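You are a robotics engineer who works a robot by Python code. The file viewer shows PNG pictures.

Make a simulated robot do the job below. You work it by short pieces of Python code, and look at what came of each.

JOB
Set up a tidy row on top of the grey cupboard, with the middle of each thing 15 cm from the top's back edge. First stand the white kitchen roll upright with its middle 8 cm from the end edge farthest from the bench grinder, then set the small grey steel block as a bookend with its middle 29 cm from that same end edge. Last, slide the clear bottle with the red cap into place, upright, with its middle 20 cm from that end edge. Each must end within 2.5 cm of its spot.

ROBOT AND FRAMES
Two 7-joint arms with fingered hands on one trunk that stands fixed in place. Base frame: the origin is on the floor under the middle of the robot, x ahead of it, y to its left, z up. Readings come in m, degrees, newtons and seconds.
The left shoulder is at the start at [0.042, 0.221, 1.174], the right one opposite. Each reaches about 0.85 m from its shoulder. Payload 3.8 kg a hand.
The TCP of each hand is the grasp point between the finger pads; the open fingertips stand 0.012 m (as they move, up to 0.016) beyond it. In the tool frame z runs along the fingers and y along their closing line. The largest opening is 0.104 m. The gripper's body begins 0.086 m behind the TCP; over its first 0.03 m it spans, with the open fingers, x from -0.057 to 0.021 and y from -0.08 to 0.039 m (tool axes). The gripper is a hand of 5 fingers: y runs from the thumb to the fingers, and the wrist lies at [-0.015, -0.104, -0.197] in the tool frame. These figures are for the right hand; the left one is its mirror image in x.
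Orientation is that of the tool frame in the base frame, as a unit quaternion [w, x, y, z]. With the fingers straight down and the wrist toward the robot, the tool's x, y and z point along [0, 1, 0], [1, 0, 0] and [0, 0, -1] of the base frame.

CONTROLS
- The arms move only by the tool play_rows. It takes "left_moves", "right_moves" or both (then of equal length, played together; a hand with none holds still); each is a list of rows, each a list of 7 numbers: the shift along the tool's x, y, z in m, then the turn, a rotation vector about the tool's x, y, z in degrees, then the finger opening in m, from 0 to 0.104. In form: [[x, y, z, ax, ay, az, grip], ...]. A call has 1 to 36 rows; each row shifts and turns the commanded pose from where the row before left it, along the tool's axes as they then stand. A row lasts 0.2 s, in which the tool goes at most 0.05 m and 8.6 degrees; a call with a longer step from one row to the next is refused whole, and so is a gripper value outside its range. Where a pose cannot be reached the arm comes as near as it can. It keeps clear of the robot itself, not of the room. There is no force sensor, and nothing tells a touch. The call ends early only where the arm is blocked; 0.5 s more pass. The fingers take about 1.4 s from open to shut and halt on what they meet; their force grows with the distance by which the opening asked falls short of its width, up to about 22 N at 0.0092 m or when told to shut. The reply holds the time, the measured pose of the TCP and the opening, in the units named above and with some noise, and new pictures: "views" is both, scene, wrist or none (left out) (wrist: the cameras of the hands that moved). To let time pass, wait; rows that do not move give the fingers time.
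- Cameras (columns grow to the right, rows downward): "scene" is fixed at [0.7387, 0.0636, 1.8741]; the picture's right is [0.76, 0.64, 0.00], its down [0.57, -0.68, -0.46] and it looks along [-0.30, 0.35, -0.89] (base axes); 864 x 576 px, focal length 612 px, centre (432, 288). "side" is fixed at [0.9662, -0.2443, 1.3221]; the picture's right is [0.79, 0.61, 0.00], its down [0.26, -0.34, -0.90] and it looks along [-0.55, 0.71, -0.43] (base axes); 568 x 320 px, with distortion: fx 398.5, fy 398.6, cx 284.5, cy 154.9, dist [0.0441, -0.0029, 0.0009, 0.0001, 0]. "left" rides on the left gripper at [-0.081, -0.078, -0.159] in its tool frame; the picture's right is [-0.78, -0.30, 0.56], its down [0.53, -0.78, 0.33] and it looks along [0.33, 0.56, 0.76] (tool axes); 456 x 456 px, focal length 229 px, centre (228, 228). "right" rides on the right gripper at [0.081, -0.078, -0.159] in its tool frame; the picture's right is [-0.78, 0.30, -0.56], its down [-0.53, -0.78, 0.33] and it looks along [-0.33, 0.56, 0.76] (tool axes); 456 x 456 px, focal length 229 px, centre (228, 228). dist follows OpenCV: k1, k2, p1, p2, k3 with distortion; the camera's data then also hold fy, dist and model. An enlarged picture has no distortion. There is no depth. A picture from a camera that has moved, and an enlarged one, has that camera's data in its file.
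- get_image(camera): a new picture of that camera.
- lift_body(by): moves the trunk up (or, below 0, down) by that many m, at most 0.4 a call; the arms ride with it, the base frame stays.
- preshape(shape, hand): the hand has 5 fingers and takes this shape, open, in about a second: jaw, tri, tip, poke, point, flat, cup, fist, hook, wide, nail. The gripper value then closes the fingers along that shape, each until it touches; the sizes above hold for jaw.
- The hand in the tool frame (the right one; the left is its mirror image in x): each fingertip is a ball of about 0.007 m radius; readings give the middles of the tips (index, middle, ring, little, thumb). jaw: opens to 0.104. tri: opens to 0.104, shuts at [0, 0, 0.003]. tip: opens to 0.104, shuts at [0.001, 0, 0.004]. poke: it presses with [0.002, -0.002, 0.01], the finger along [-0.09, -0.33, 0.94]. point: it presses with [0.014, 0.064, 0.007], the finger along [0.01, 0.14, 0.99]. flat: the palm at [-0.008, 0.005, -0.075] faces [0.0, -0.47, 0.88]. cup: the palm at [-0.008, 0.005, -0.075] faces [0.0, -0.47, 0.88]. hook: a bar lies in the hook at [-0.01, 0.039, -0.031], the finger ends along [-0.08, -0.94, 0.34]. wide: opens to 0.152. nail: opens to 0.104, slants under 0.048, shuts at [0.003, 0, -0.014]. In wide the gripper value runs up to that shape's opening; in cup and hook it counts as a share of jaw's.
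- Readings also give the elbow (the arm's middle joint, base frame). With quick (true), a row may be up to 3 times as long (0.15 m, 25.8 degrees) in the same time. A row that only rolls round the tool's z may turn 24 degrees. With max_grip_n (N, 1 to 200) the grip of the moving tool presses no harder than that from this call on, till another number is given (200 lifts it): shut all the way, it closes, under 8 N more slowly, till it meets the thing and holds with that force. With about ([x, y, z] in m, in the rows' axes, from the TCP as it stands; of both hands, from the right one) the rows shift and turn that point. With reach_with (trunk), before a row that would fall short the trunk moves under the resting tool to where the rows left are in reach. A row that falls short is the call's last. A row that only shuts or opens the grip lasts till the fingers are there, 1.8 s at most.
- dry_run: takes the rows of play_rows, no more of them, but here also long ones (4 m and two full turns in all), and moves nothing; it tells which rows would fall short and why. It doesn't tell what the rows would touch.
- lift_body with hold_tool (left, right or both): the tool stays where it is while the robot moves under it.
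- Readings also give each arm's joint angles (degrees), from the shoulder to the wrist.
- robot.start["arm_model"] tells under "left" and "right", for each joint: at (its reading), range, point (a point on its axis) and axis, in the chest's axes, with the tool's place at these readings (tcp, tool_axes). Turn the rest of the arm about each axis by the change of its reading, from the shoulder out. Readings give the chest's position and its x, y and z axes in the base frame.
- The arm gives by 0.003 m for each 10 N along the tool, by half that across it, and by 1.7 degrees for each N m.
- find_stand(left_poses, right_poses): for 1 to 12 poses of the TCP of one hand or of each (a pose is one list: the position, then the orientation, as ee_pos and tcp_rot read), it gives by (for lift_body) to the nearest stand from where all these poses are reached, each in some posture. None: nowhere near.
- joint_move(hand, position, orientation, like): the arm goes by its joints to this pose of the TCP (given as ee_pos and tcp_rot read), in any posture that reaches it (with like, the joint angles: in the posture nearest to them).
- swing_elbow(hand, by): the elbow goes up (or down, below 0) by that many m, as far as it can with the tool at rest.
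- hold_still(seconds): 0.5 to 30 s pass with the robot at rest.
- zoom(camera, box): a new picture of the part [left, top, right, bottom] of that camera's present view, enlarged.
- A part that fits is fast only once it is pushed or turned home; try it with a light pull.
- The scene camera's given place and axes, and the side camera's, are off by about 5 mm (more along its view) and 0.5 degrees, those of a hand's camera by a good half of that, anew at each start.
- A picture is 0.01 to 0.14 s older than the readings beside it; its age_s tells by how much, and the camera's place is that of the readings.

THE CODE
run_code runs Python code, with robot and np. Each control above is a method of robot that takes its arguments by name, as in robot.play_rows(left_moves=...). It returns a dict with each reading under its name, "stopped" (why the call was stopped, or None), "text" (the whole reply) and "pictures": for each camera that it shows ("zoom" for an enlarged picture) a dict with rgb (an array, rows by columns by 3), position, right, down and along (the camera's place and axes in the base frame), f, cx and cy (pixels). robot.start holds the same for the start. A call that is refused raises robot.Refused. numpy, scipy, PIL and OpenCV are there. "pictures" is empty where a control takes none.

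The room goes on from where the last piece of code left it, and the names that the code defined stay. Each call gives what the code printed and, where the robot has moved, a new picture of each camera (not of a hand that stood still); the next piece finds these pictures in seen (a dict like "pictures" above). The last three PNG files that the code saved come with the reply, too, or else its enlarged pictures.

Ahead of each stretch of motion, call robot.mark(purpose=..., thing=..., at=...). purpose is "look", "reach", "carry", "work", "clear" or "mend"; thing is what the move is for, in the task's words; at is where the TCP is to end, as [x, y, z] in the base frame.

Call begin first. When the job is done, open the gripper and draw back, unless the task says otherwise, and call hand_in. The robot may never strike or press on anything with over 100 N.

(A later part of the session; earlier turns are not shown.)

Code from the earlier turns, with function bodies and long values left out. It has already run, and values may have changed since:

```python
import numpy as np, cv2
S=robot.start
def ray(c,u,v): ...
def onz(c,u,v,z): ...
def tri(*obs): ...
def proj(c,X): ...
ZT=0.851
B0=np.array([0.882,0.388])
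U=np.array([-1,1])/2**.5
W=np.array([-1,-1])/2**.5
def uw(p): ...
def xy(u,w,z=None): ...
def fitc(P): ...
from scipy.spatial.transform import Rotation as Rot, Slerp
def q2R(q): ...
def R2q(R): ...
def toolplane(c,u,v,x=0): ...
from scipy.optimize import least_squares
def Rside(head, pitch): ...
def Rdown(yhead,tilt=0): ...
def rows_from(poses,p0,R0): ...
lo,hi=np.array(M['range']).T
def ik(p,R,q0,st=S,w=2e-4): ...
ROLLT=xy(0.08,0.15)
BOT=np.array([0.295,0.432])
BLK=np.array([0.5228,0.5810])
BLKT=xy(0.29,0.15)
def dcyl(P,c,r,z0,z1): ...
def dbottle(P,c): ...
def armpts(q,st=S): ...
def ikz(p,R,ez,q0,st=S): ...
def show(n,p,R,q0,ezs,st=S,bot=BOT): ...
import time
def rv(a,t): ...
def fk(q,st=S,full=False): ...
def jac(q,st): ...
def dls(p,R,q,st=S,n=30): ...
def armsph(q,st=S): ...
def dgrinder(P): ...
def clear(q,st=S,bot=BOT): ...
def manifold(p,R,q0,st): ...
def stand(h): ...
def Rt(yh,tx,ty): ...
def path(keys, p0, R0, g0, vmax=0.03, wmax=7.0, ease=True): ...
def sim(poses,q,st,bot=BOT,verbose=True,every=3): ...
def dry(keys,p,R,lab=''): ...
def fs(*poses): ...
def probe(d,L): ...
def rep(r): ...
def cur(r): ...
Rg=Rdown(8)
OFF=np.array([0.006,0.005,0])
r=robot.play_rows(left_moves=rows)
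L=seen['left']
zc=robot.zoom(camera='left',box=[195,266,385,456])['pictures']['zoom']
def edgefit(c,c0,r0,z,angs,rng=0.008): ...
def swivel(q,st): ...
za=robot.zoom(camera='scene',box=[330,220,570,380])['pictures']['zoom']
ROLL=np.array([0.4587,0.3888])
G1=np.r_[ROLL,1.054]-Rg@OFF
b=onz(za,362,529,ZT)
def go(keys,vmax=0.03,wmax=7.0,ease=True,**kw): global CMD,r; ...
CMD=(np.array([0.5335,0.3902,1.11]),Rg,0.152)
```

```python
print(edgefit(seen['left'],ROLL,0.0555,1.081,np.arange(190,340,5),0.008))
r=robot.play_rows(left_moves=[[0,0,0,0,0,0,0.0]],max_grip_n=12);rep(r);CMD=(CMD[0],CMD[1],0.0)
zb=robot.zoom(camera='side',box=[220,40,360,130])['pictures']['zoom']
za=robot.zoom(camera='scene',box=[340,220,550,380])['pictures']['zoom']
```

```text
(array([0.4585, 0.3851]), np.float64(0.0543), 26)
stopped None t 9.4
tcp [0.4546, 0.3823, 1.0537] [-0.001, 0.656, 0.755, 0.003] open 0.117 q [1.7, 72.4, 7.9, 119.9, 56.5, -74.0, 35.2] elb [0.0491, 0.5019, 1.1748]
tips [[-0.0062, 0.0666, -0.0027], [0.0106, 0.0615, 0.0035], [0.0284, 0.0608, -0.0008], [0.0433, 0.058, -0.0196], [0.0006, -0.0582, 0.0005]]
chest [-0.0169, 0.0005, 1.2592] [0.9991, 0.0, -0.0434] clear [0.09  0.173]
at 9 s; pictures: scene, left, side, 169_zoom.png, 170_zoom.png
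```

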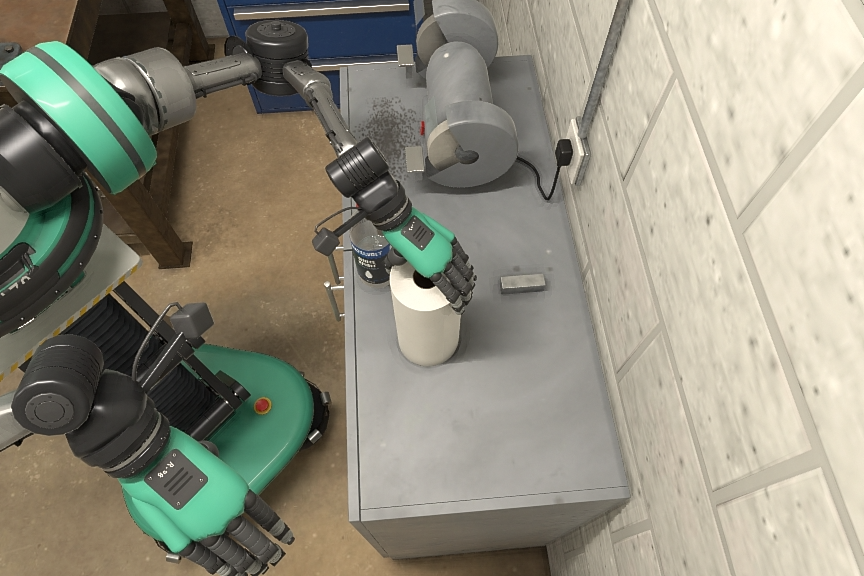

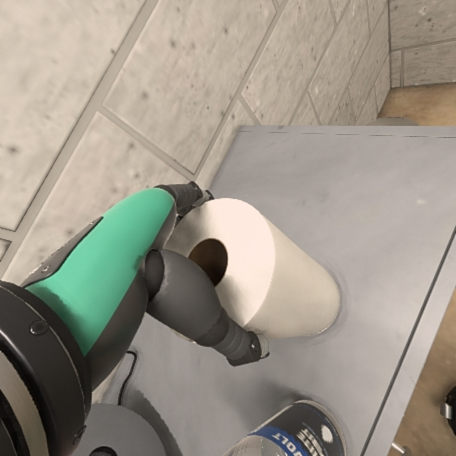

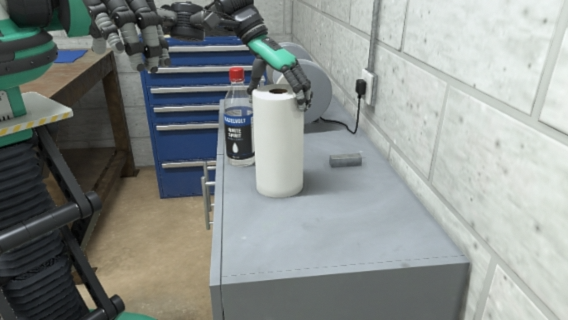

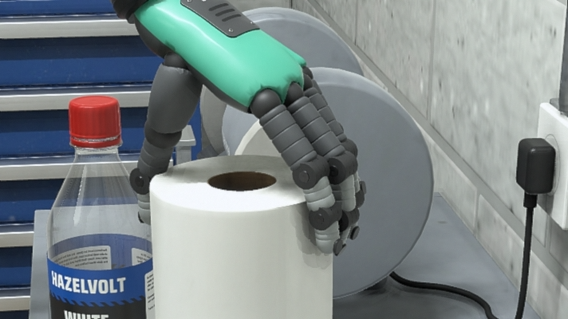

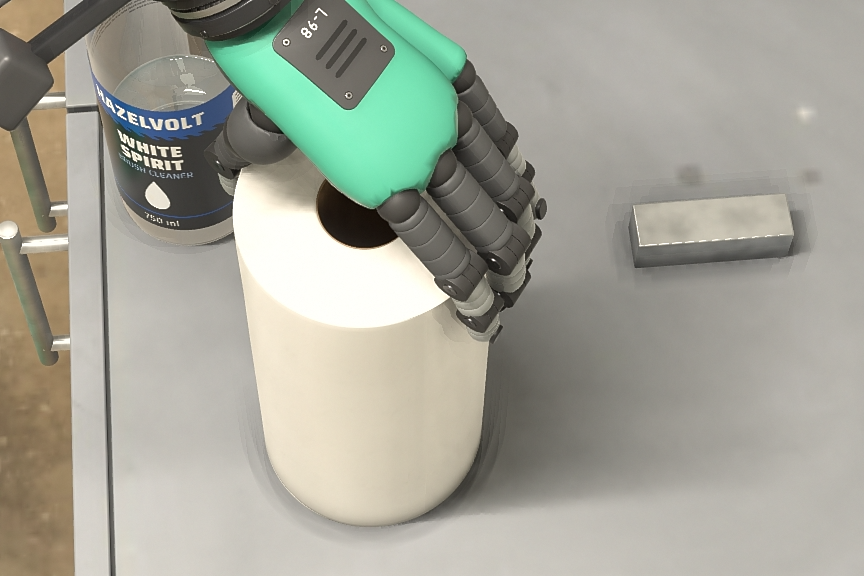

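```python
T1=np.r_[ROLLT,1.054]-Rg@np.array([0.005,0.004,0])
robot.mark(purpose='carry',thing='white kitchen roll',at=T1.tolist())
Lg=seen['left']
go([(G1+[0,0,0.022],Rg,0.0)],vmax=0.01)
zb=robot.zoom(camera='side',box=[190,50,400,230])['pictures']['zoom']
```

```text
stopped None t 10.7
tcp [0.4544, 0.3817, 1.0738] [-0.001, 0.656, 0.755, 0.002] open 0.1105 q [5.1, 74.0, 7.6, 119.8, 59.3, -76.1, 35.2] elb [0.0532, 0.5016, 1.1813]
tips [[-0.0054, 0.0628, -0.0013], [0.0109, 0.0553, 0.0038], [0.0275, 0.0551, 0.0003], [0.0425, 0.0561, -0.0193], [0.0006, -0.0546, 0.0018]]
chest [-0.0166, 0.0007, 1.2592] [0.999, 0.0, -0.0436] clear [0.108 0.18 ]
4 rows; err [-0.0002 -0.0005 -0.0022] [-0.1  0.2 -0. ] swivel 71
at 11 s; pictures: scene, left, side, 174_zoom.png
```

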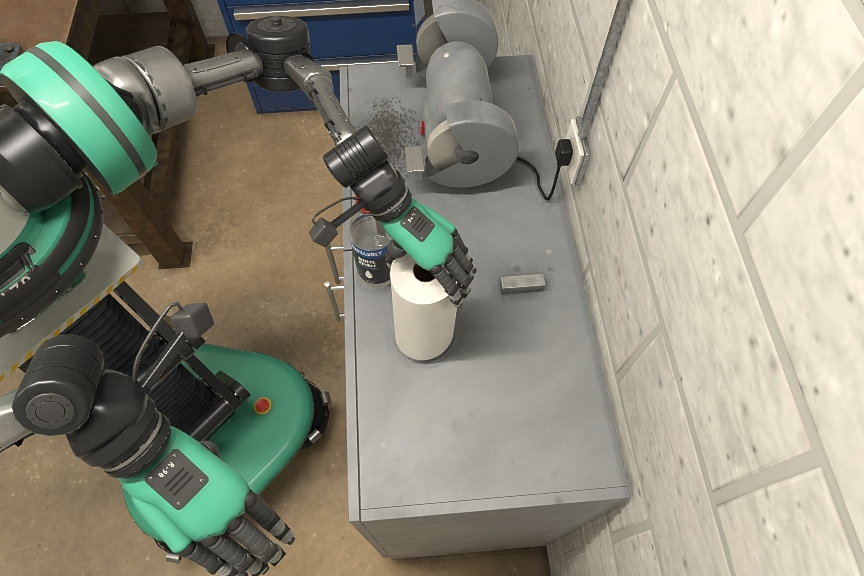

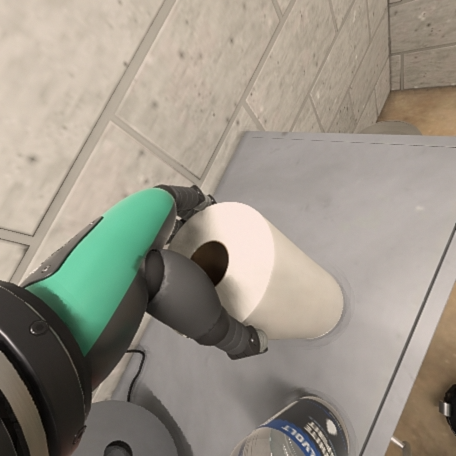

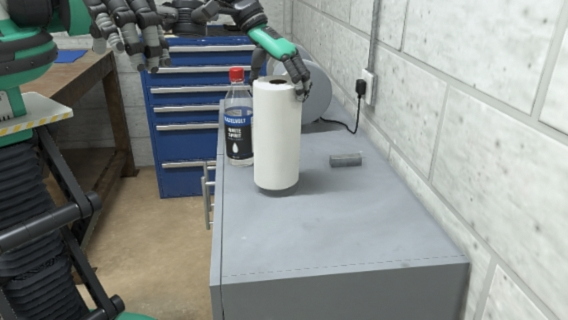

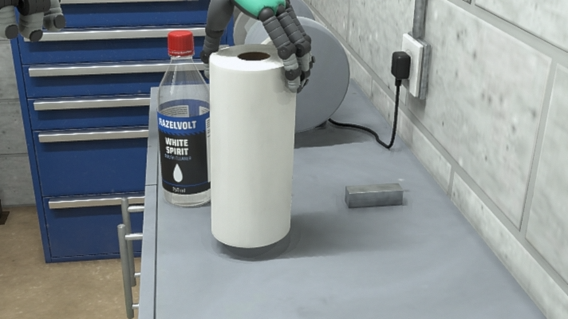

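```python
qa=np.array([9.5,58.2,43.1,113.9,67.9,-108.1,1.1]);qb=np.array([43.1,60.1,-18.4,101.0,53.1,-85.2,25.5]);qc=np.array([1.6,72.3,7.9,119.9,56.5,-74.0,35.2]);qd=np.array([5.1,74.0,7.6,119.8,59.3,-76.1,35.2])
st=r
for q1,q2 in ((qa,qb),(qb,qc),(qc,qd)):
    p1,R1=fk(q1,st);p2,R2=fk(q2,st);A=path([(p2,R2,0)],p1,R1,0,vmax=0.01);q,_=sim(A,q1,st,verbose=False)
    print('minnorm',q.round(0),round(swivel(q,st)),'real',q2,round(swivel(q2,st)))
mid=(lo+hi)/2;half=(hi-lo)/2
def manip(q):
    J=jac(q,st)[3]*np.array([1,1,1,.2,.2,.2])[:,None];return np.sqrt(np.linalg.det(J@J.T))
for q in (qb,qc):
    p,R=fk(q,st);print('pose')
    for qq in manifold(p,R,q,st)[::2]: print('  ',qq.round(0),round(swivel(qq,st)),'mid2',(((qq-mid)/half)**2).sum().round(2),'mid4',(((qq-mid)/half)**4).sum().round(2),'manip',round(manip(qq)*1e3,3))
```

```text
minnorm [ 40.  55. -12. 101.  49. -89.  23.] 50 real [ 43.1  60.1 -18.4 101.   53.1 -85.2  25.5] 57
minnorm [ -0.  76.   8. 120.  58. -71.  37.] 75 real [  1.6  72.3   7.9 119.9  56.5 -74.   35.2] 71
minnorm [  5.  74.   8. 120.  59. -76.  35.] 71 real [  5.1  74.    7.6 119.8  59.3 -76.1  35.2] 71
pose
   [ 142.   70. -141.  101.   81.  -54.   39.] 104 mid2 2.18 mid4 1.31 manip 0.257
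   [ 128.   74. -123.  101.   77.  -59.   38.] 97 mid2 1.82 mid4 0.8 manip 0.32
   [ 113.   76. -105.  101.   74.  -63.   37.] 91 mid2 1.5 mid4 0.49 manip 0.368
   [ 97.  76. -87. 101.  71. -66.  36.] 87 mid2 1.24 mid4 0.32 manip 0.388
   [ 82.  76. -70. 101.  69. -69.  35.] 82 mid2 1.04 mid4 0.24 manip 0.378
   [ 67.  73. -52. 101.  65. -73.  33.] 76 mid2 0.91 mid4 0.23 manip 0.342
   [ 53.  69. -34. 101.  61. -78.  30.] 68 mid2 0.84 mid4 0.26 manip 0.297
   [ 43.  60. -18. 101.  53. -85.  26.] 57 mid2 0.85 mid4 0.34 manip 0.287
   [ 39.  48.  -6. 101.  43. -94.  18.] 41 mid2 0.94 mid4 0.47 manip 0.335
   [  38.   35.    4.  101.   30. -101.    8.] 25 mid2 1.07 mid4 0.62 manip 0.403
   [  41.   22.   13.  101.   17. -105.   -3.] 9 mid2 1.25 mid4 0.78 manip 0.459
   [  44.   10.   21.  101.    3. -107.  -15.] -7 mid2 1.44 mid4 0.93 manip 0.493
   [  50.   -2.   30.  101.  -11. -106.  -26.] -23 mid2 1.64 mid4 1.08 manip 0.505
   [  57.  -12.   40.  101.  -25. -103.  -37.] -38 mid2 1.86 mid4 1.25 manip 0.504
   [ 66. -21.  51. 101. -37. -97. -47.] -53 mid2 2.08 mid4 1.46 manip 0.5
pose
   [-60.  89.  61. 120.  64. -61.  43.] 90 mid2 2.11 mid4 1.15 manip 0.258
   [-43.  88.  45. 120.  64. -61.  43.] 89 mid2 1.77 mid4 0.74 manip 0.207
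   [-26.  88.  28. 120.  64. -62.  43.] 88 mid2 1.5 mid4 0.5 manip 0.137
   [ -9.  84.  13. 120.  62. -65.  41.] 84 mid2 1.3 mid4 0.39 manip 0.068
   [  2.  72.   8. 120.  56. -74.  35.] 71 mid2 1.21 mid4 0.41 manip 0.106
   [  7.  57.  10. 120.  48. -85.  26.] 53 mid2 1.25 mid4 0.52 manip 0.199
   [ 12.  41.  14. 120.  38. -95.  16.] 36 mid2 1.36 mid4 0.68 manip 0.28
   [  17.   27.   18.  120.   27. -102.    4.] 19 mid2 1.53 mid4 0.86 manip 0.34
   [  23.   13.   23.  120.   14. -107.   -8.] 3 mid2 1.73 mid4 1.05 manip 0.378
   [  29.    1.   29.  120.    1. -109.  -22.] -12 mid2 1.94 mid4 1.26 manip 0.395
   [  36.  -11.   36.  120.  -12. -108.  -35.] -27 mid2 2.17 mid4 1.5 manip 0.395
   [  45.  -21.   45.  120.  -23. -104.  -47.] -42 mid2 2.4 mid4 1.79 manip 0.388
at 11 s; pictures: none, as the robot has not moved
```

```python
def sim2(poses,q,st,k,bot=None,every=0):
    bot=BOT if bot is None else bot
    q=np.array(q,float);mn=np.array([9.,9.]);me=0;Q=[]
    for i,(p,R,g) in enumerate(poses):
        q,e=dls(p,R,q,st)
        n=np.linalg.svd(jac(q,st)[3])[2][-1];gr=(q-mid)/half**2;H=(n**2/half**2).sum()
        q,e=dls(p,R,np.clip(q-n*np.clip(k*(n@gr)/H,-8,8),lo,hi),st)
        c=clear(q,st,bot);mn=np.minimum(mn,c);me=max(me,e);Q.append(q)
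        if every and (i%every==0 or i==len(poses)-1): print('  ',i,p.round(3),q.round(0),round(e,4),'sw',round(swivel(q,st)),'elb',fk(q,st,True)[2][3].round(3),np.round(c,3))
    return q,mn,me,Q
for k in (0.05,0.1,0.2):
    print(k,[round(swivel(sim2(path([(*fk(q2,st),0)],*fk(q1,st),0),q1,st,k)[0],st)) for q1,q2 in ((qa,qb),(qb,qc),(qc,qd))])
T1=np.r_[ROLLT,1.054]-Rg@np.array([0.005,0.0,0])
K=[((G1+T1)/2+[0,0,0.032],Rg,0.0),(T1+[0,0,0.016],Rg,0.0)]
ok=True
for k in (0,0.1,0.5):
    q,mn,me,_=sim2(path(K,*CMD,vmax=0.025),r['left_joint angles'],st,k);print(k,q.round(0),mn,me);ok&=mn[0]>0.025
if ok:
    go(K,vmax=0.025)
    zb=robot.zoom(camera='side',box=[260,60,500,290])['pictures']['zoom']
```

```text
0.05 [55, 79, 71]
0.1 [58, 80, 70]
0.2 [61, 95, 70]
0 [ 76.  25. -37.  41.  38. -68.  11.] [0.0191 0.1403] 0.00012563041637172527
0.1 [ 76.  25. -37.  41.  37. -69.  11.] [0.0223 0.1416] 0.00011558474636688148
0.5 [ 75.  23. -31.  41.  32. -70.   9.] [0.0232 0.1449] 0.00010140835275305978
at 11 s; pictures: none, as the robot has not moved
```

```python
qn=np.array(r['left_joint angles'])
for dz,dy in ((0.032,0),(0.06,0),(0.08,0),(0.06,-0.04),(0.06,0.04)):
    K=[(G1*0.6+T1*0.4+[0,dy,dz],Rg,0.0),(G1*0.25+T1*0.75+[0,dy*0.6,dz],Rg,0.0),(T1+[0,0,0.016],Rg,0.0)]
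    print(dz,dy,[sim2(path(K,*CMD,vmax=0.025),qn,st,k)[1].round(3) for k in (0,0.07,0.3)])
qT=sim2(path(K,*CMD,vmax=0.025),qn,st,0.07)[0]
P1=(T1+[0,0,0.05],Rg,0.15)
for yh,tx,ty in [(-45,5,20),(-45,10,15),(-45,0,25),(45,0,0),(45,0,-15),(45,0,15),(135,0,-15),(135,-10,-15),(135,0,0)]:
    Rb=Rt(yh,tx,ty);Rm=Slerp([0,1],Rot.from_matrix([Rg,Rb]))(0.6).as_matrix()
    K=[(np.r_[BLK*0.6+ROLLT*0.4,1.1],Rm,0),(np.r_[BLK,0.95],Rb,0),(np.r_[BLK,0.868],Rb,0)]
    s=f'{yh} {tx} {ty}'
    for k in (0.0,0.07):
        q,mn,me,_=sim2(path(K,*P1),dls(P1[0],Rg,qT,st)[0],st,k)
        q2,mn2,me2,_=sim2(path([(np.r_[BLK,0.89],Rb,0),(np.r_[BLKT,0.89],Rb,0),(np.r_[BLKT,0.868],Rb,0)],np.r_[BLK,0.868],Rb,0),q,st,k)
        s+=f' | k{k} pick {mn.round(3)} sw{swivel(q,st):.0f} e{me:.3f} place {mn2.round(3)} sw{swivel(q2,st):.0f}'
    print(s)
    for c,qq in ((BLK,q),(BLKT,q2)):
        print('      ',[(round(swivel(x,st)),round(float(min(clear(x,st))),3)) for x in manifold(np.r_[c,0.868],Rb,qq,st)[::3]])
```

```text
0.032 0 [array([0.019, 0.14 ]), array([0.023, 0.141]), array([0.025, 0.144])]
0.06 0 [array([0.026, 0.143]), array([0.03 , 0.144]), array([0.032, 0.147])]
0.08 0 [array([0.032, 0.145]), array([0.035, 0.146]), array([0.038, 0.15 ])]
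0.06 -0.04 [array([0.022, 0.142]), array([0.026, 0.143]), array([0.031, 0.146])]
0.06 0.04 [array([0.03 , 0.144]), array([0.032, 0.145]), array([0.034, 0.148])]
-45 5 20 | k0.0 pick [0.035 0.042] sw61 e0.000 place [-0.002  0.043] sw59 | k0.07 pick [0.035 0.042] sw59 e0.000 place [-0.003  0.044] sw58
       [(128, 0.063), (114, 0.054), (101, 0.047), (86, 0.042), (67, 0.041), (42, 0.024), (15, -0.018), (-13, -0.039), (-41, -0.034), (-68, -0.009), (-96, 0.019), (-124, 0.046)]
       [(132, 0.053), (118, 0.044), (104, 0.034), (90, 0.021), (72, 0.008), (50, -0.012), (23, -0.046), (-5, -0.037), (-32, 0.004), (-58, 0.04), (-85, 0.068), (-112, 0.077), (-139, 0.081)]
-45 10 15 | k0.0 pick [0.035 0.06 ] sw58 e0.000 place [-0.018  0.06 ] sw56 | k0.07 pick [0.032 0.061] sw55 e0.000 place [-0.021  0.061] sw53
       [(133, 0.078), (116, 0.072), (100, 0.064), (83, 0.053), (62, 0.038), (38, 0.013), (11, -0.018), (-17, -0.052), (-44, -0.027), (-72, -0.001), (-99, 0.028), (-127, 0.053)]
       [(137, 0.065), (121, 0.051), (104, 0.034), (88, 0.014), (68, -0.008), (45, -0.029), (19, -0.046), (-8, -0.023), (-35, 0.02), (-62, 0.058), (-89, 0.079), (-115, 0.088), (-142, 0.092)]
-45 0 25 | k0.0 pick [0.032 0.027] sw64 e0.000 place [0.001 0.028] sw62 | k0.07 pick [0.031 0.028] sw61 e0.000 place [-0.003  0.029] sw60
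       [(120, 0.041), (109, 0.035), (97, 0.029), (82, 0.025), (61, 0.028), (35, 0.022), (6, -0.018), (-22, -0.042), (-49, -0.028), (-77, -0.008), (-104, 0.016), (-132, 0.044)]
       [(126, 0.042), (115, 0.036), (104, 0.03), (91, 0.024), (74, 0.016), (52, -0.014), (25, -0.044), (-3, -0.045), (-31, -0.009), (-57, 0.024), (-84, 0.05), (-110, 0.063), (-138, 0.066)]
45 0 0 | k0.0 pick [0.021 0.077] sw69 e0.000 place [-0.046  0.079] sw60 | k0.07 pick [0.017 0.077] sw66 e0.000 place [-0.049  0.079] sw57
       [(131, 0.052), (115, 0.046), (103, 0.039), (90, 0.032), (73, 0.024), (49, -0.008), (21, -0.042), (-7, -0.041), (-36, -0.007), (-63, 0.03), (-91, 0.054), (-119, 0.062), (-148, 0.067)]
       [(135, 0.056), (116, 0.031), (100, 0.007), (84, -0.021), (64, -0.041), (40, -0.035), (13, -0.013), (-15, 0.034), (-42, 0.07), (-68, 0.094), (-94, 0.104), (-120, 0.104), (-143, 0.103)]
45 0 -15 | k0.0 pick [0.028 0.052] sw66 e0.000 place [-0.025  0.053] sw57 | k0.07 pick [0.027 0.051] sw67 e0.000 place [-0.023  0.053] sw59
       [(129, 0.063), (117, 0.062), (107, 0.059), (96, 0.054), (82, 0.047), (58, 0.024), (30, -0.01), (0, -0.049), (-29, -0.039), (-57, -0.008), (-85, 0.021), (-113, 0.035), (-142, 0.048)]
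       [(128, 0.031), (112, 0.017), (99, 0.004), (85, -0.005), (67, -0.016), (42, -0.042), (14, -0.043), (-15, 0.001), (-42, 0.033), (-69, 0.056), (-95, 0.069), (-121, 0.069)]
45 0 15 | k0.0 pick [-0.008  0.096] sw69 e0.000 place [-0.046  0.097] sw61 | k0.07 pick [-0.013  0.098] sw63 e0.000 place [-0.049  0.099] sw53
       [(132, 0.048), (114, 0.031), (99, 0.017), (83, 0.001), (63, -0.013), (38, -0.041), (10, -0.043), (-18, 0.002), (-46, 0.038), (-73, 0.066), (-99, 0.086), (-121, 0.089), (-135, 0.089)]
       [(134, 0.069), (113, 0.033), (94, -0.002), (75, -0.037), (53, -0.031), (28, -0.015), (1, 0.034), (-26, 0.081), (-53, 0.113), (-77, 0.133), (-100, 0.143), (-119, 0.143), (-133, 0.143)]
135 0 -15 | k0.0 pick [-0.027  0.167] sw43 e0.000 place [-0.023  0.176] sw-143 | k0.07 pick [-0.021  0.174] sw30 e0.000 place [-0.011  0.185] sw-157
       [(147, 0.048), (124, 0.028), (101, 0.006), (78, -0.014), (55, -0.023), (30, -0.006), (5, 0.011), (-21, 0.032), (-47, 0.057), (-73, 0.076), (-98, 0.084), (-123, 0.087)]
       []
135 -10 -15 | k0.0 pick [0.006 0.179] sw-140 e0.010 place [0.042 0.236] sw-146 | k0.07 pick [0.008 0.185] sw-152 e0.010 place [0.043 0.237] sw-155
       []
       []
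135 0 0 | k0.0 pick [0.027 0.209] sw-145 e0.027 place [0.033 0.215] sw-149 | k0.07 pick [0.027 0.212] sw-153 e0.027 place [0.033 0.216] sw-157
       []
       []
at 11 s; pictures: none, as the robot has not moved
```

```python
K=[(G1*0.6+T1*0.4+[0,0.02,0.06],Rg,0.0),(G1*0.25+T1*0.75+[0,0.012,0.055],Rg,0.0),(T1+[0,0,0.016],Rg,0.0)]
A=path(K,*CMD,vmax=0.025)
for k in (0,0.07,0.3):
    q,mn,me,_=sim2(A,qn,st,k);print(k,q.round(0),round(swivel(q,st)),mn)
go(K,vmax=0.025)
zb=robot.zoom(camera='side',box=[260,60,500,290])['pictures']['zoom']
za=robot.zoom(camera='scene',box=[420,300,690,540])['pictures']['zoom']
```

```text
0 [ 76.  25. -38.  41.  38. -68.  11.] 43 [0.0266 0.1433]
0.07 [ 76.  25. -37.  41.  37. -68.  11.] 42 [0.0295 0.1445]
0.3 [ 75.  23. -32.  41.  33. -69.  10.] 38 [0.032  0.1477]
stopped None t 14.0
tcp [0.7206, 0.3335, 1.0694] [-0.001, 0.656, 0.755, 0.002] open 0.0983 q [75.5, 24.4, -35.9, 41.3, 36.2, -68.9, 10.7] elb [0.2921, 0.3264, 1.2042]
tips [[-0.0062, 0.0628, 0.0011], [0.011, 0.0535, 0.005], [0.0284, 0.0524, 0.0002], [0.0436, 0.05, -0.0142], [-0.0005, -0.0566, 0.0028]]
chest [-0.0165, 0.0007, 1.2592] [0.999, 0.0, -0.0437] clear [0.074 0.26 ]
14 rows; err [ 0.0005 -0.0001 -0.0006] [-0.1  0.2 -0. ] swivel 41
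at 14 s; pictures: scene, left, side, 178_zoom.png, 179_zoom.png
```

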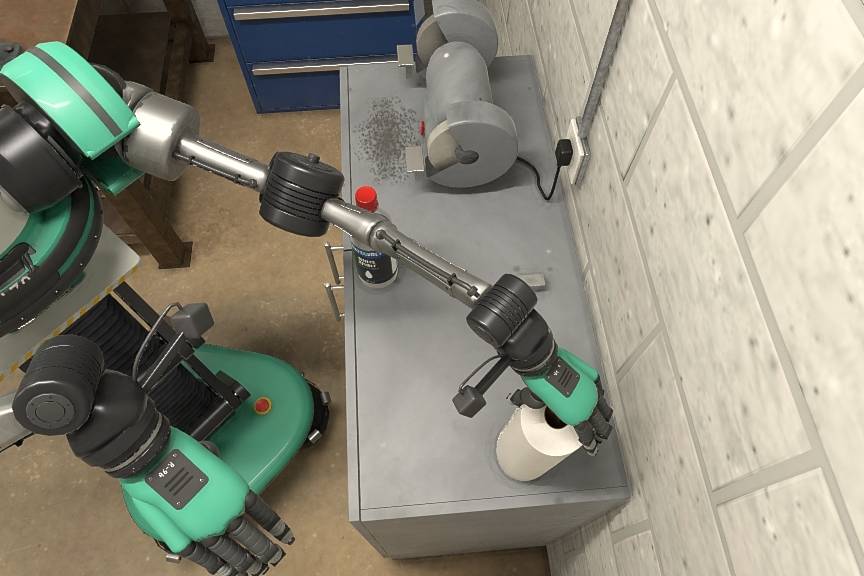

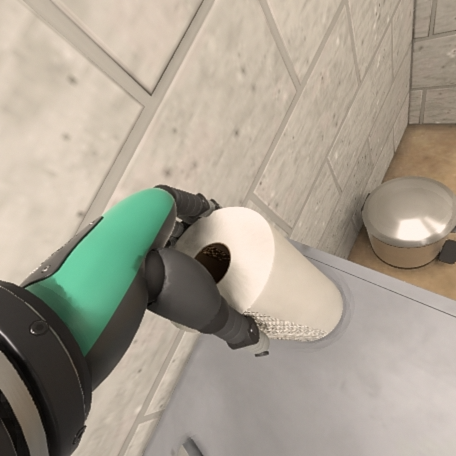

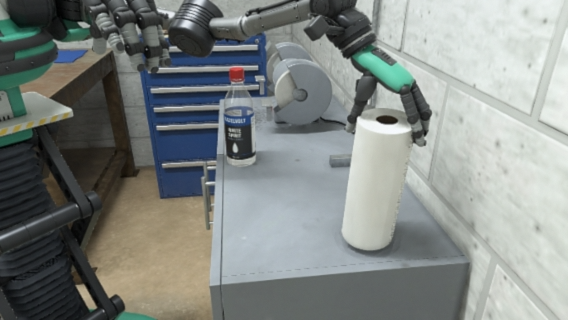

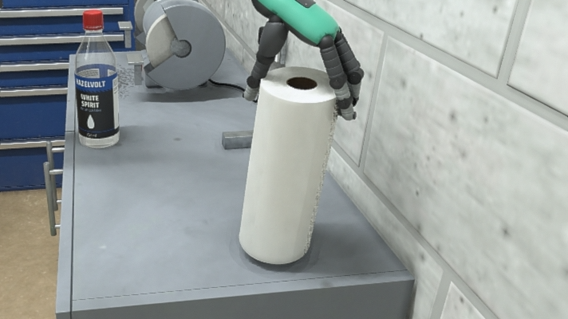

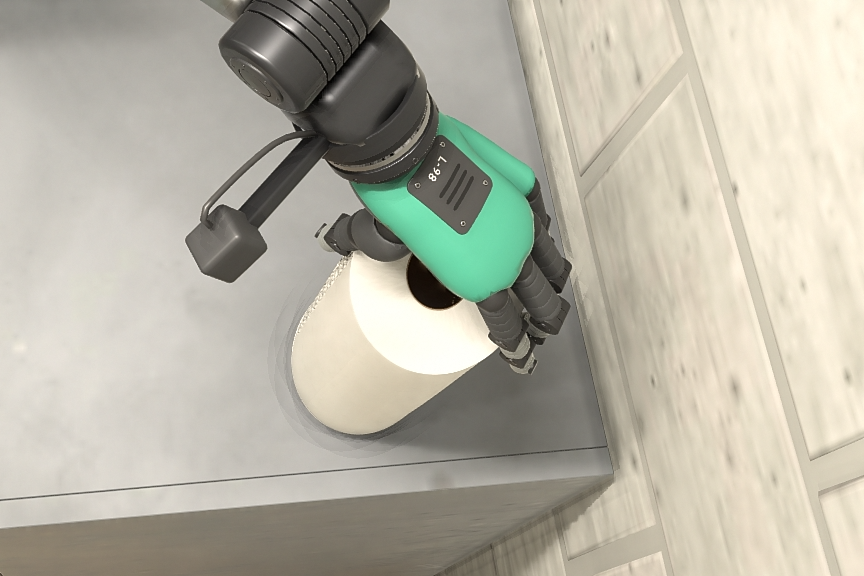

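```python
L=seen['left']
X,e=tri((zb,301.5,83.5),(L,212,263));print('top hole',X,e,uw(X))
def cylfit(obs,x0,H=0.23,rad=0.0555):
    # obs: list of (cam,u,v,kind) kind 't' top rim,'b' base rim,'s' side silhouette, 'h' hole rim
    def f(x):
        top=x[:3];ax=np.array([x[3],x[4],1.]);ax/=np.linalg.norm(ax);out=[]
        for c,u,v,k in obs:
            p,d=ray(c,u,v)
            if k=='s':
                n=np.cross(d,ax);out.append(abs((p-top)@n)/np.linalg.norm(n)-rad)
            else:
                o=top-(H*ax if k=='b' else 0);t=((o-p)@ax)/(d@ax);out.append(np.linalg.norm(p+t*d-o)-(0.0203 if k=='h' else rad))
        return out
    s=least_squares(f,x0);return s.x,np.round(s.fun,4)
obs=[(zb,286,82,'h'),(zb,317,85,'h'),(zb,301,77,'h'),(zb,301,90,'h'),(zb,297,103,'t'),(zb,273,264,'b'),(zb,239,236,'s'),(zb,309,247,'s'),(zb,255,110,'s'),(zb,330,140,'s'),
(za,349,285,'t'),(za,440,375,'t'),(za,375,345,'t'),(za,407,275,'h'),(za,440,310,'h'),(za,360,435,'b'),(za,292,360,'b'),(za,440,392,'s'),(L,241,207,'t'),(L,274,245,'t'),(L,343,305,'b'),(L,230,258,'h'),(L,217,243,'h')]
x,e=cylfit(obs,[0.72,0.338,1.09,0,0]);print(x,e,'base',x[:3]-0.23*np.array([x[3],x[4],1]),uw(x))
robot.zoom(camera='left',box=[160,170,360,370]);robot.zoom(camera='side',box=[320,90,460,170]);robot.zoom(camera='side',box=[310,190,440,270])
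```

```text
top hole [0.7248 0.3378 1.0921] [0.0022, 0.0022] [0.0756 0.1467]
[ 0.7227  0.3421  1.0919  0.066  -0.0195] [-0.0044 -0.0004  0.0002 -0.0011  0.0007 -0.0007 -0.0101 -0.0061 -0.0083
 -0.0088 -0.0021 -0.001   0.0008  0.0007  0.0001  0.0025 -0.002  -0.0063
 -0.0008  0.0026  0.0045  0.0025 -0.0001] base [0.7075 0.3466 0.8619] [0.0802 0.1451]
at 14 s; pictures: 181_zoom.png, 182_zoom.png, 183_zoom.png
```

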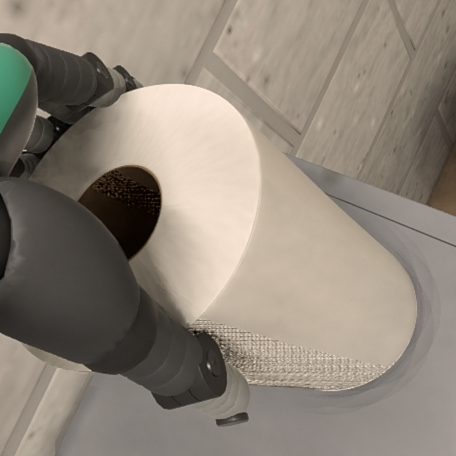

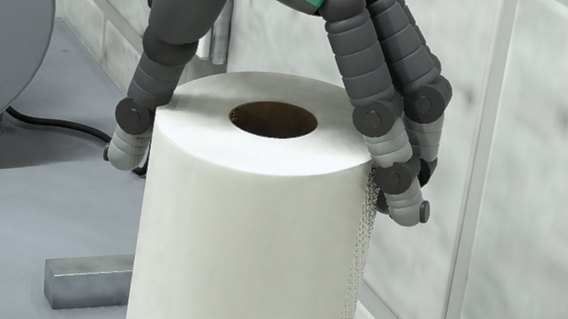

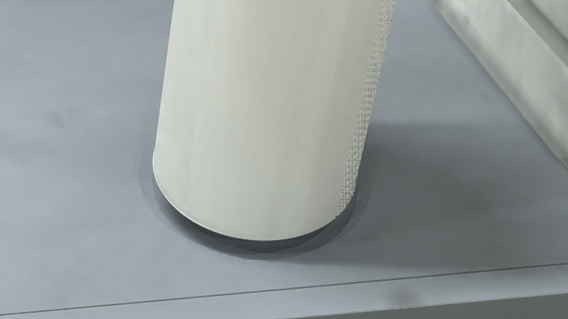

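```python
p,R=cur(r);top=np.array([0.7232,0.3405,1.092]);ax=np.array([0.06,-0.016,1]);ax/=np.linalg.norm(ax)
Rc=Rot.from_rotvec(np.cross(ax,[0,0,1])).as_matrix();Rn=Rc@Rg
Tn=np.r_[ROLLT,1.0805]-Rc@(top-p);print(Tn)
robot.mark(purpose='carry',thing='white kitchen roll',at=Tn.tolist())
go([(Tn+[0,0,0.005],Rn,0.0),(Tn,Rn,0.0)],vmax=0.006,wmax=2.5)
zb=robot.zoom(camera='side',box=[260,60,500,290])['pictures']['zoom']
robot.zoom(camera='side',box=[310,190,440,270])
```

```text
[0.7181 0.3311 1.0579]
stopped None t 15.2
tcp [0.7192, 0.3308, 1.0584] [0.03, 0.655, 0.754, 0.016] open 0.0976 q [69.9, 27.4, -34.6, 49.3, 36.2, -66.3, 13.9] elb [0.28, 0.3423, 1.179]
tips [[-0.0062, 0.0628, 0.0011], [0.011, 0.0535, 0.005], [0.0284, 0.0524, 0.0002], [0.0436, 0.05, -0.0142], [0.0004, -0.055, 0.003]]
chest [-0.0167, 0.0004, 1.2592] [0.9991, -0.0001, -0.0435] clear [0.048 0.236]
5 rows; err [ 0.0011 -0.0003  0.0005] [-0.4 -0.  -0. ] swivel 42
at 15 s; pictures: scene, left, side, 186_zoom.png, 187_zoom.png
```

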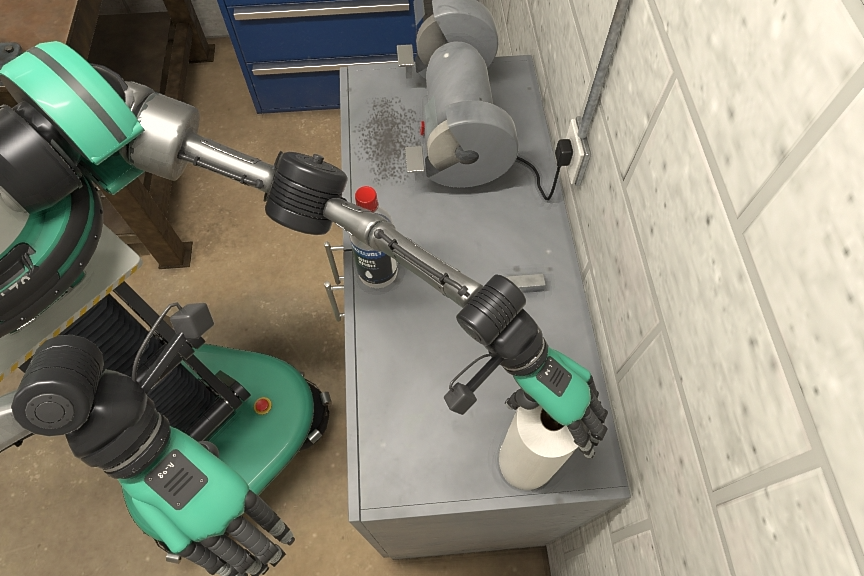

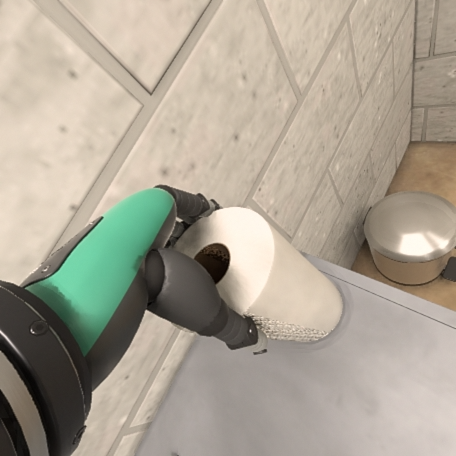

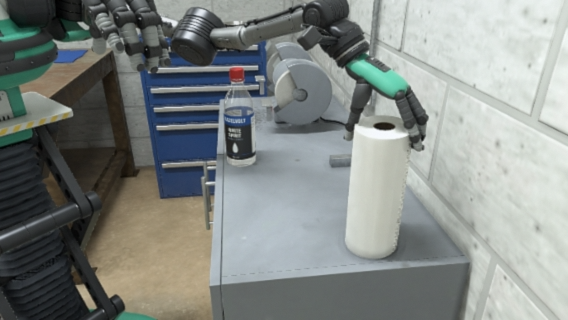

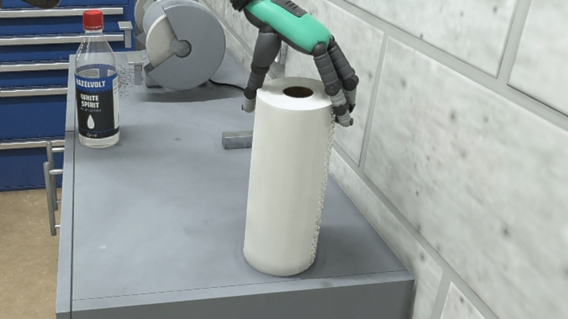

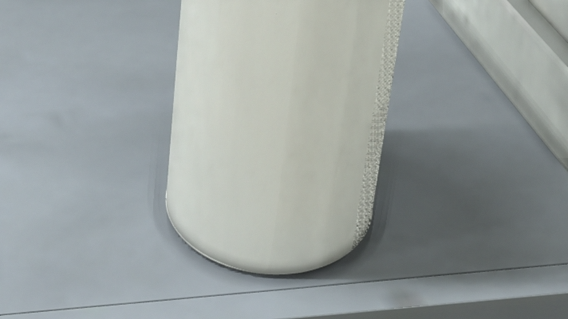

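```python
robot.mark(purpose='clear',thing='white kitchen roll',at=(Tn+[-0.004,0,0.06]).tolist())
A=[(Tn+[0,0,-0.001],Rn,0.15)]
r=robot.play_rows(left_moves=rows_from([(Tn+[0,0,-0.001],Rn,0.0)]+A,CMD[0],CMD[1]));CMD=A[-1];rep(r)
if r['left_opening']>0.14:
    go([(Tn+[-0.004,0,0.06],Rn,0.15)],vmax=0.025)
zb=robot.zoom(camera='side',box=[260,60,500,290])['pictures']['zoom']
za=robot.zoom(camera='scene',box=[420,300,690,540])['pictures']['zoom']
```

```text
stopped None t 17.1
tcp [0.718, 0.3317, 1.0555] [0.029, 0.655, 0.755, 0.015] open 0.1491 q [69.7, 27.5, -34.6, 49.3, 36.2, -66.2, 13.9] elb [0.2773, 0.3395, 1.1793]
tips [[-0.0062, 0.0817, -0.0135], [0.0104, 0.0815, -0.0121], [0.0264, 0.0832, -0.0157], [0.0446, 0.0747, -0.0339], [0.0003, -0.0833, -0.0144]]
chest [-0.0167, 0.0005, 1.2592] [0.999, 0.0, -0.0436] clear [0.047 0.235]
stopped None t 18.4
tcp [0.7147, 0.3296, 1.1181] [0.029, 0.655, 0.755, 0.015] open 0.1491 q [75.0, 27.5, -33.7, 50.5, 36.3, -72.8, 13.4] elb [0.2849, 0.3393, 1.2016]
tips [[-0.0062, 0.0817, -0.0135], [0.0104, 0.0815, -0.0121], [0.0264, 0.0832, -0.0157], [0.0446, 0.0747, -0.0339], [0.0003, -0.0833, -0.0144]]
chest [-0.0167, 0.0004, 1.2592] [0.9991, 0.0, -0.0435] clear [0.065 0.246]
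5 rows; err [ 0.0006 -0.0015  0.0002] [-0.2  0.  -0.1] swivel 40
at 18 s; pictures: scene, left, side, 192_zoom.png, 193_zoom.png
```

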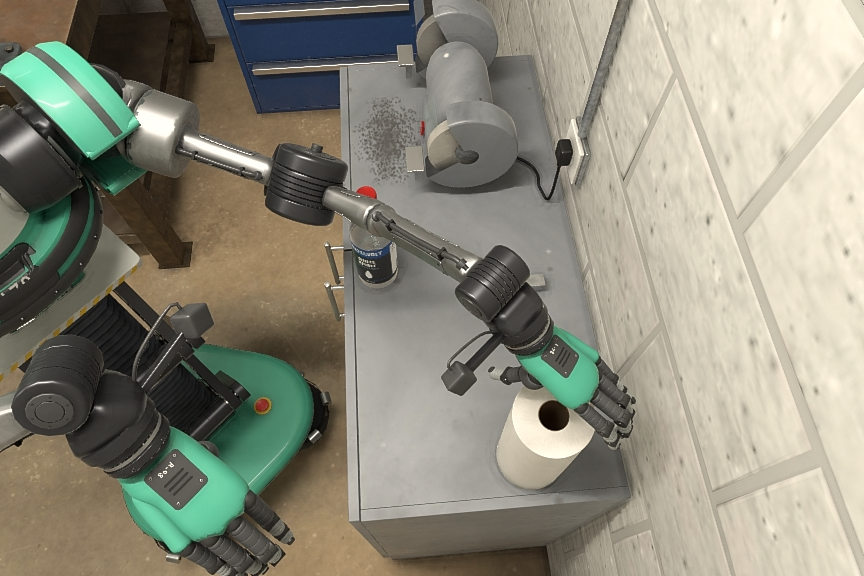

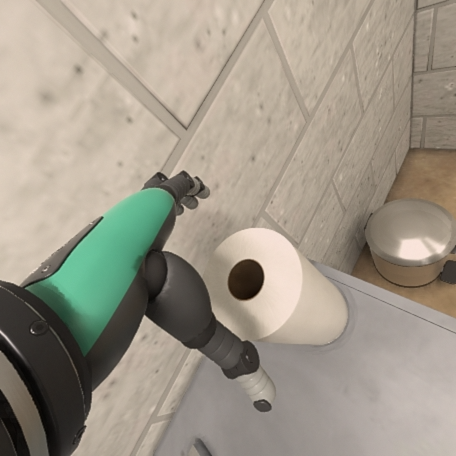

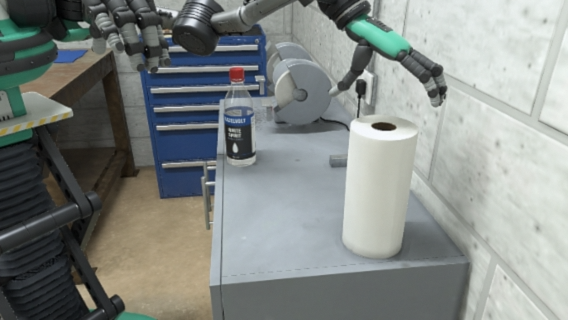

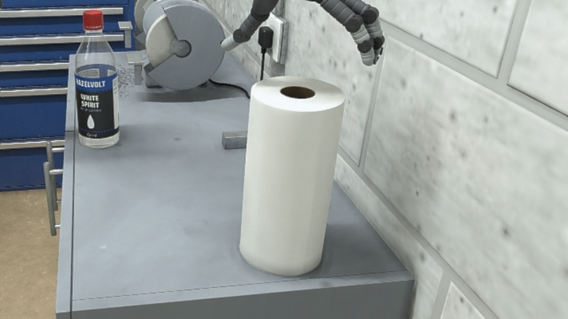

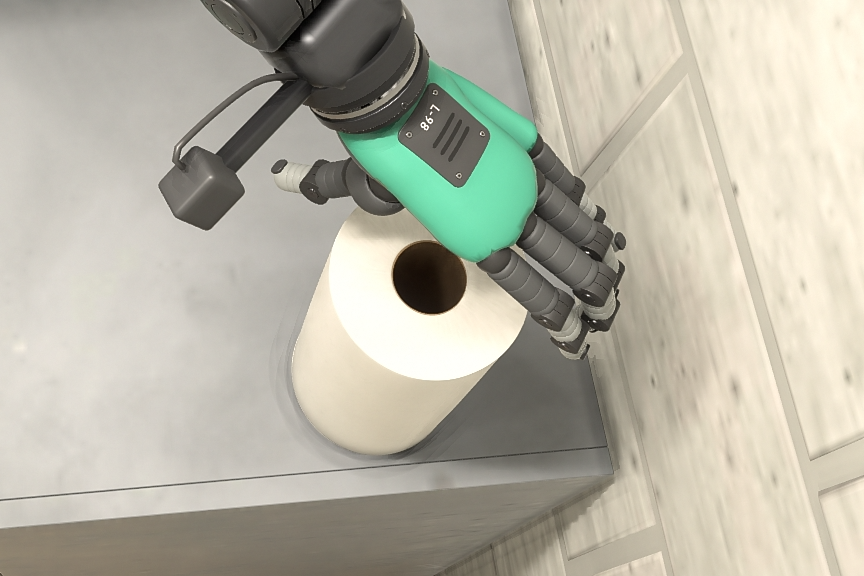

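```python
for nm,c in (('left',seen['left']),('scene',za)):
    cc,rr,n=edgefit(c,ROLLT,0.0555,1.081,np.arange(0,360,6));ch,rh,_=edgefit(c,ROLLT,0.0203,1.081,np.arange(0,360,6));print(nm,uw(cc),rr,uw(ch),rh)
ROLLN=cc.copy();st=r
def handsph(g=0.104):
    o=g/2+0.007;L=[]
    for x in (-0.006,0.011,0.028): L+=[(x,o,0.002-max(0,g-0.11)*0.35,0.008),(x,o*0.9+0.008,-0.025,0.011),(x,o*0.45+0.022,-0.05,0.011),(x,0.025,-0.075,0.014)]
    L+=[(0.043,o,-0.018,0.008),(0.046,o*0.7+0.01,-0.05,0.011),(0.044,0.02,-0.08,0.014)]
    L+=[(0,-o,0.002-max(0,g-0.11)*0.35,0.008),(0,-o*0.75-0.008,-0.028,0.011),(0,-o*0.35-0.016,-0.06,0.016)]
    for x in (-0.002,0.018,0.038): L+=[(x,-0.005,-0.1,0.02),(x,-0.03,-0.118,0.02)]
    L+=[(0.015,-0.06,-0.14,0.04),(-0.085,-0.084,-0.167,0.03),(-0.04,-0.08,-0.16,0.012)]
    L=np.array(L);return L[:,:3],L[:,3]
def fullclear(q,st,g=0.104,bot=None,blk=None):
    bot=BOT if bot is None else bot
    P,rr=armsph(q,st);p,R=fk(q,st);H,hr=handsph(g);H=p+H@R.T
    PA=np.r_[P,H];ra=np.r_[rr,hr];w=(PA[:,:2]-B0)@W;u=(PA[:,:2]-B0)@U
    tb=np.sqrt(np.maximum(w-0.45,0)**2+np.maximum(-u,0)**2+np.maximum(PA[:,2]-ZT,0)**2)
    return dict(botA=(dbottle(P,bot)-rr).min(),botH=(dbottle(H,bot)-hr).min(),gr=(dgrinder(PA)-ra).min(),roll=(dcyl(PA,ROLLN,0.056,ZT,1.081)-ra).min(),wall=(w-ra).min(),tab=(tb-ra).min(),
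      rh=min((np.linalg.norm(PA-x,axis=1)-ra-y).min() for x,y in ((np.array(st.get('right_ee_pos',[.535,.013,1.23]))+np.array(o),y) for o,y in (((-.078,.081,.159),.035),((0,0,.03),.07),((-.104,0,.197),.06)))))
def fmt(d): return ' '.join(f'{k}{v:.3f}' for k,v in d.items())
for yh,tx,ty,qs in [(135,0,-15,[81,-1,111,48,-142,-54,118]),(135,8,-15,[81,-1,111,48,-142,-54,118]),(45,0,15,[96,2,131,69,-113,-14,-20]),(45,0,8,[96,2,131,69,-113,-14,-20])]:
    print(yh,tx,ty)
    for c in (BLK,BLKT):
        for x in manifold(np.r_[c,0.866],Rt(yh,tx,ty),qs,st)[::3]:
            if -125<swivel(x,st)<0: print('   ',x.round(0),round(swivel(x,st)),fmt(fullclear(x,st,0.05 if yh>100 else 0.1)))
        print()
for h in (0.08,0.16):
  s2=stand(h);s2['chest position'][0]=-0.0167-(h-0.08)*0.12
  for hd,pt in [(60,15),(45,15),(30,15),(45,30)]:
    m=manifold(np.r_[BOT,0.955],Rside(hd,pt),[-10,0,0,125,0,-70,130],s2)
    print(h,hd,pt,[(q.round(0).tolist(),fk(q,s2,True)[2][3].round(2).tolist()) for q in (m[:1]+m[len(m)//2:len(m)//2+1]+m[-1:])])
for hd in (30,45,60): print(hd,[(pt,fs((np.r_[BOT,0.955],Rside(hd,pt))),fs((np.r_[BOT,0.955]-0.075*Rside(hd,0)[:,2],Rside(hd,pt)))) for pt in (10,20,30)])
```

```text
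left [0.0796 0.1529] 0.0541 [0.0806 0.1519] 0.0201
scene [0.0821 0.1518] 0.0562 [0.0817 0.1519] 0.0204
135 0 -15
    [ 57.  15.  33.  30. -58. -83. 116.] -20 botA0.031 botH0.152 gr0.162 roll0.100 wall0.049 tab-0.002 rh0.298
    [ 62.  10.  57.  30. -83. -77. 114.] -46 botA0.055 botH0.152 gr0.162 roll0.100 wall0.049 tab-0.002 rh0.275
    [  69.    7.   81.   30. -109.  -71.  114.] -72 botA0.074 botH0.152 gr0.162 roll0.100 wall0.049 tab-0.002 rh0.257
    [  75.    8.  104.   30. -134.  -66.  118.] -97 botA0.082 botH0.152 gr0.162 roll0.100 wall0.049 tab-0.002 rh0.241
    [  81.   11.  127.   30. -161.  -63.  123.] -121 botA0.084 botH0.152 gr0.162 roll0.100 wall0.049 tab-0.002 rh0.233


135 8 -15
    [ 53.  11.  41.  42. -56. -82. 107.] -26 botA0.025 botH0.149 gr0.155 roll0.128 wall0.050 tab-0.007 rh0.301
    [ 61.   6.  65.  42. -80. -73. 104.] -53 botA0.058 botH0.149 gr0.155 roll0.128 wall0.050 tab-0.007 rh0.264
    [  71.    3.   88.   42. -104.  -65.  104.] -78 botA0.084 botH0.149 gr0.155 roll0.128 wall0.050 tab-0.007 rh0.237
    [  80.    5.  110.   42. -130.  -57.  108.] -103 botA0.094 botH0.149 gr0.155 roll0.128 wall0.050 tab-0.007 rh0.216

    [ 55.  13.  11.  35. -33. -90. 124.] -1 botA0.055 botH0.159 gr0.256 roll0.041 wall0.083 tab-0.007 rh0.287
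    [ 58.   5.  35.  35. -58. -85. 119.] -27 botA0.083 botH0.159 gr0.256 roll0.041 wall0.083 tab-0.007 rh0.261
    [ 64.  -0.  59.  35. -82. -79. 116.] -53 botA0.110 botH0.159 gr0.256 roll0.041 wall0.083 tab-0.007 rh0.233
    [  71.   -3.   83.   35. -106.  -72.  117.] -78 botA0.125 botH0.159 gr0.256 roll0.041 wall0.083 tab-0.007 rh0.211
    [  79.   -2.  107.   35. -131.  -66.  120.] -102 botA0.132 botH0.159 gr0.256 roll0.041 wall0.083 tab-0.007 rh0.200

45 0 15
    [ 37.  12.  33.  64. -29. -65.   8.] -10 botA-0.011 botH0.140 gr0.169 roll0.104 wall0.047 tab0.004 rh0.359
    [ 48.   1.  55.  64. -47. -56.  -4.] -38 botA0.027 botH0.140 gr0.169 roll0.104 wall0.047 tab0.004 rh0.294
    [ 61.  -5.  78.  64. -65. -45. -14.] -65 botA0.059 botH0.140 gr0.169 roll0.104 wall0.047 tab0.004 rh0.233
    [ 76.  -5. 101.  64. -83. -32. -20.] -91 botA0.080 botH0.140 gr0.169 roll0.104 wall0.047 tab0.004 rh0.195
    [  88.   -1.  122.   64. -105.  -20.  -18.] -115 botA0.088 botH0.140 gr0.169 roll0.104 wall0.047 tab0.004 rh0.170

    [ 38.  10.  17.  62. -30. -70.  23.] -2 botA0.040 botH0.169 gr0.240 roll0.031 wall0.080 tab0.004 rh0.303
    [ 45.  -3.  39.  62. -50. -62.  12.] -29 botA0.086 botH0.169 gr0.266 roll0.031 wall0.080 tab0.004 rh0.281
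    [ 56. -12.  63.  62. -68. -51.   5.] -56 botA0.116 botH0.169 gr0.266 roll0.031 wall0.080 tab0.004 rh0.229
    [ 69. -16.  87.  62. -88. -39.   1.] -80 botA0.134 botH0.169 gr0.266 roll0.031 wall0.080 tab0.004 rh0.183
    [  82.  -14.  109.   62. -110.  -29.    4.] -103 botA0.143 botH0.169 gr0.266 roll0.031 wall0.080 tab0.004 rh0.159
    [  91.   -9.  126.   62. -136.  -21.   16.] -121 botA0.143 botH0.169 gr0.266 roll0.031 wall0.080 tab0.004 rh0.141

45 0 8
    [ 41.   6.  47.  67. -31. -61.  -2.] -26 botA-0.003 botH0.135 gr0.163 roll0.121 wall0.047 tab0.004 rh0.329
    [ 55.  -3.  70.  67. -48. -51. -15.] -54 botA0.034 botH0.135 gr0.163 roll0.121 wall0.047 tab0.004 rh0.261
    [ 71.  -5.  93.  67. -63. -40. -27.] -81 botA0.061 botH0.135 gr0.163 roll0.121 wall0.047 tab0.004 rh0.209
    [ 86.  -1. 116.  67. -80. -27. -35.] -108 botA0.074 botH0.135 gr0.163 roll0.121 wall0.047 tab0.004 rh0.178

    [ 38.   4.  29.  66. -32. -66.  16.] -14 botA0.050 botH0.157 gr0.254 roll0.044 wall0.080 tab0.004 rh0.317
    [ 48.  -8.  51.  66. -49. -57.   4.] -42 botA0.087 botH0.157 gr0.260 roll0.044 wall0.080 tab0.004 rh0.266
    [ 62. -15.  75.  66. -66. -46.  -5.] -67 botA0.111 botH0.157 gr0.260 roll0.044 wall0.080 tab0.004 rh0.207
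    [ 76. -15. 100.  66. -83. -34. -10.] -92 botA0.124 botH0.157 gr0.260 roll0.044 wall0.080 tab0.004 rh0.166
    [  89.  -11.  122.   66. -104.  -22.   -9.] -116 botA0.124 botH0.157 gr0.260 roll0.044 wall0.080 tab0.004 rh0.142

0.08 60 15 [([-14.0, 9.0, -6.0, 117.0, -74.0, -109.0, 166.0], [-0.04, 0.26, 0.97]), ([-14.0, -6.0, 1.0, 117.0, -84.0, -96.0, 163.0], [-0.04, 0.19, 0.97]), ([-13.0, -21.0, 9.0, 117.0, -94.0, -82.0, 163.0], [-0.03, 0.12, 0.98])]
0.08 45 15 [([-25.0, 19.0, -8.0, 126.0, -66.0, -101.0, 169.0], [-0.08, 0.31, 1.0]), ([-26.0, -4.0, 1.0, 126.0, -80.0, -81.0, 163.0], [-0.1, 0.2, 0.99]), ([-25.0, -20.0, 8.0, 126.0, -88.0, -67.0, 161.0], [-0.08, 0.13, 1.0])]
0.08 30 15 [([-38.0, 21.0, -2.0, 132.0, -64.0, -83.0, 171.0], [-0.14, 0.32, 1.03]), ([-37.0, -4.0, 6.0, 132.0, -75.0, -62.0, 163.0], [-0.15, 0.21, 1.02]), ([-35.0, -20.0, 11.0, 132.0, -82.0, -48.0, 160.0], [-0.13, 0.13, 1.02])]
0.08 45 30 [([-22.0, 26.0, -7.0, 132.0, -49.0, -111.0, 157.0], [-0.06, 0.35, 1.0]), ([-23.0, 3.0, 1.0, 132.0, -64.0, -93.0, 145.0], [-0.08, 0.24, 0.98]), ([-20.0, -22.0, 9.0, 132.0, -76.0, -73.0, 138.0], [-0.06, 0.12, 0.99])]
0.16 60 15 []
0.16 45 15 []
0.16 30 15 []
0.16 45 30 [([-21.0, 27.0, -13.0, 117.0, -46.0, -106.0, 171.0], [-0.06, 0.35, 1.08]), ([-24.0, 6.0, -1.0, 117.0, -62.0, -90.0, 159.0], [-0.09, 0.25, 1.06]), ([-22.0, -17.0, 11.0, 117.0, -76.0, -71.0, 152.0], [-0.07, 0.14, 1.07])]
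30 [(10, 'by: 0.0', 'by: 0.0'), (20, 'by: 0.0', 'by: 0.0'), (30, 'by: 0.0', 'by: 0.1')]
45 [(10, 'by: 0.0', 'by: 0.0'), (20, 'by: 0.0', 'by: 0.0'), (30, 'by: 0.0', 'by: 0.0')]
60 [(10, 'by: 0.0', 'by: 0.0'), (20, 'by: 0.0', 'by: 0.0'), (30, 'by: 0.0', 'by: 0.0')]
at 18 s; pictures: scene, side
```

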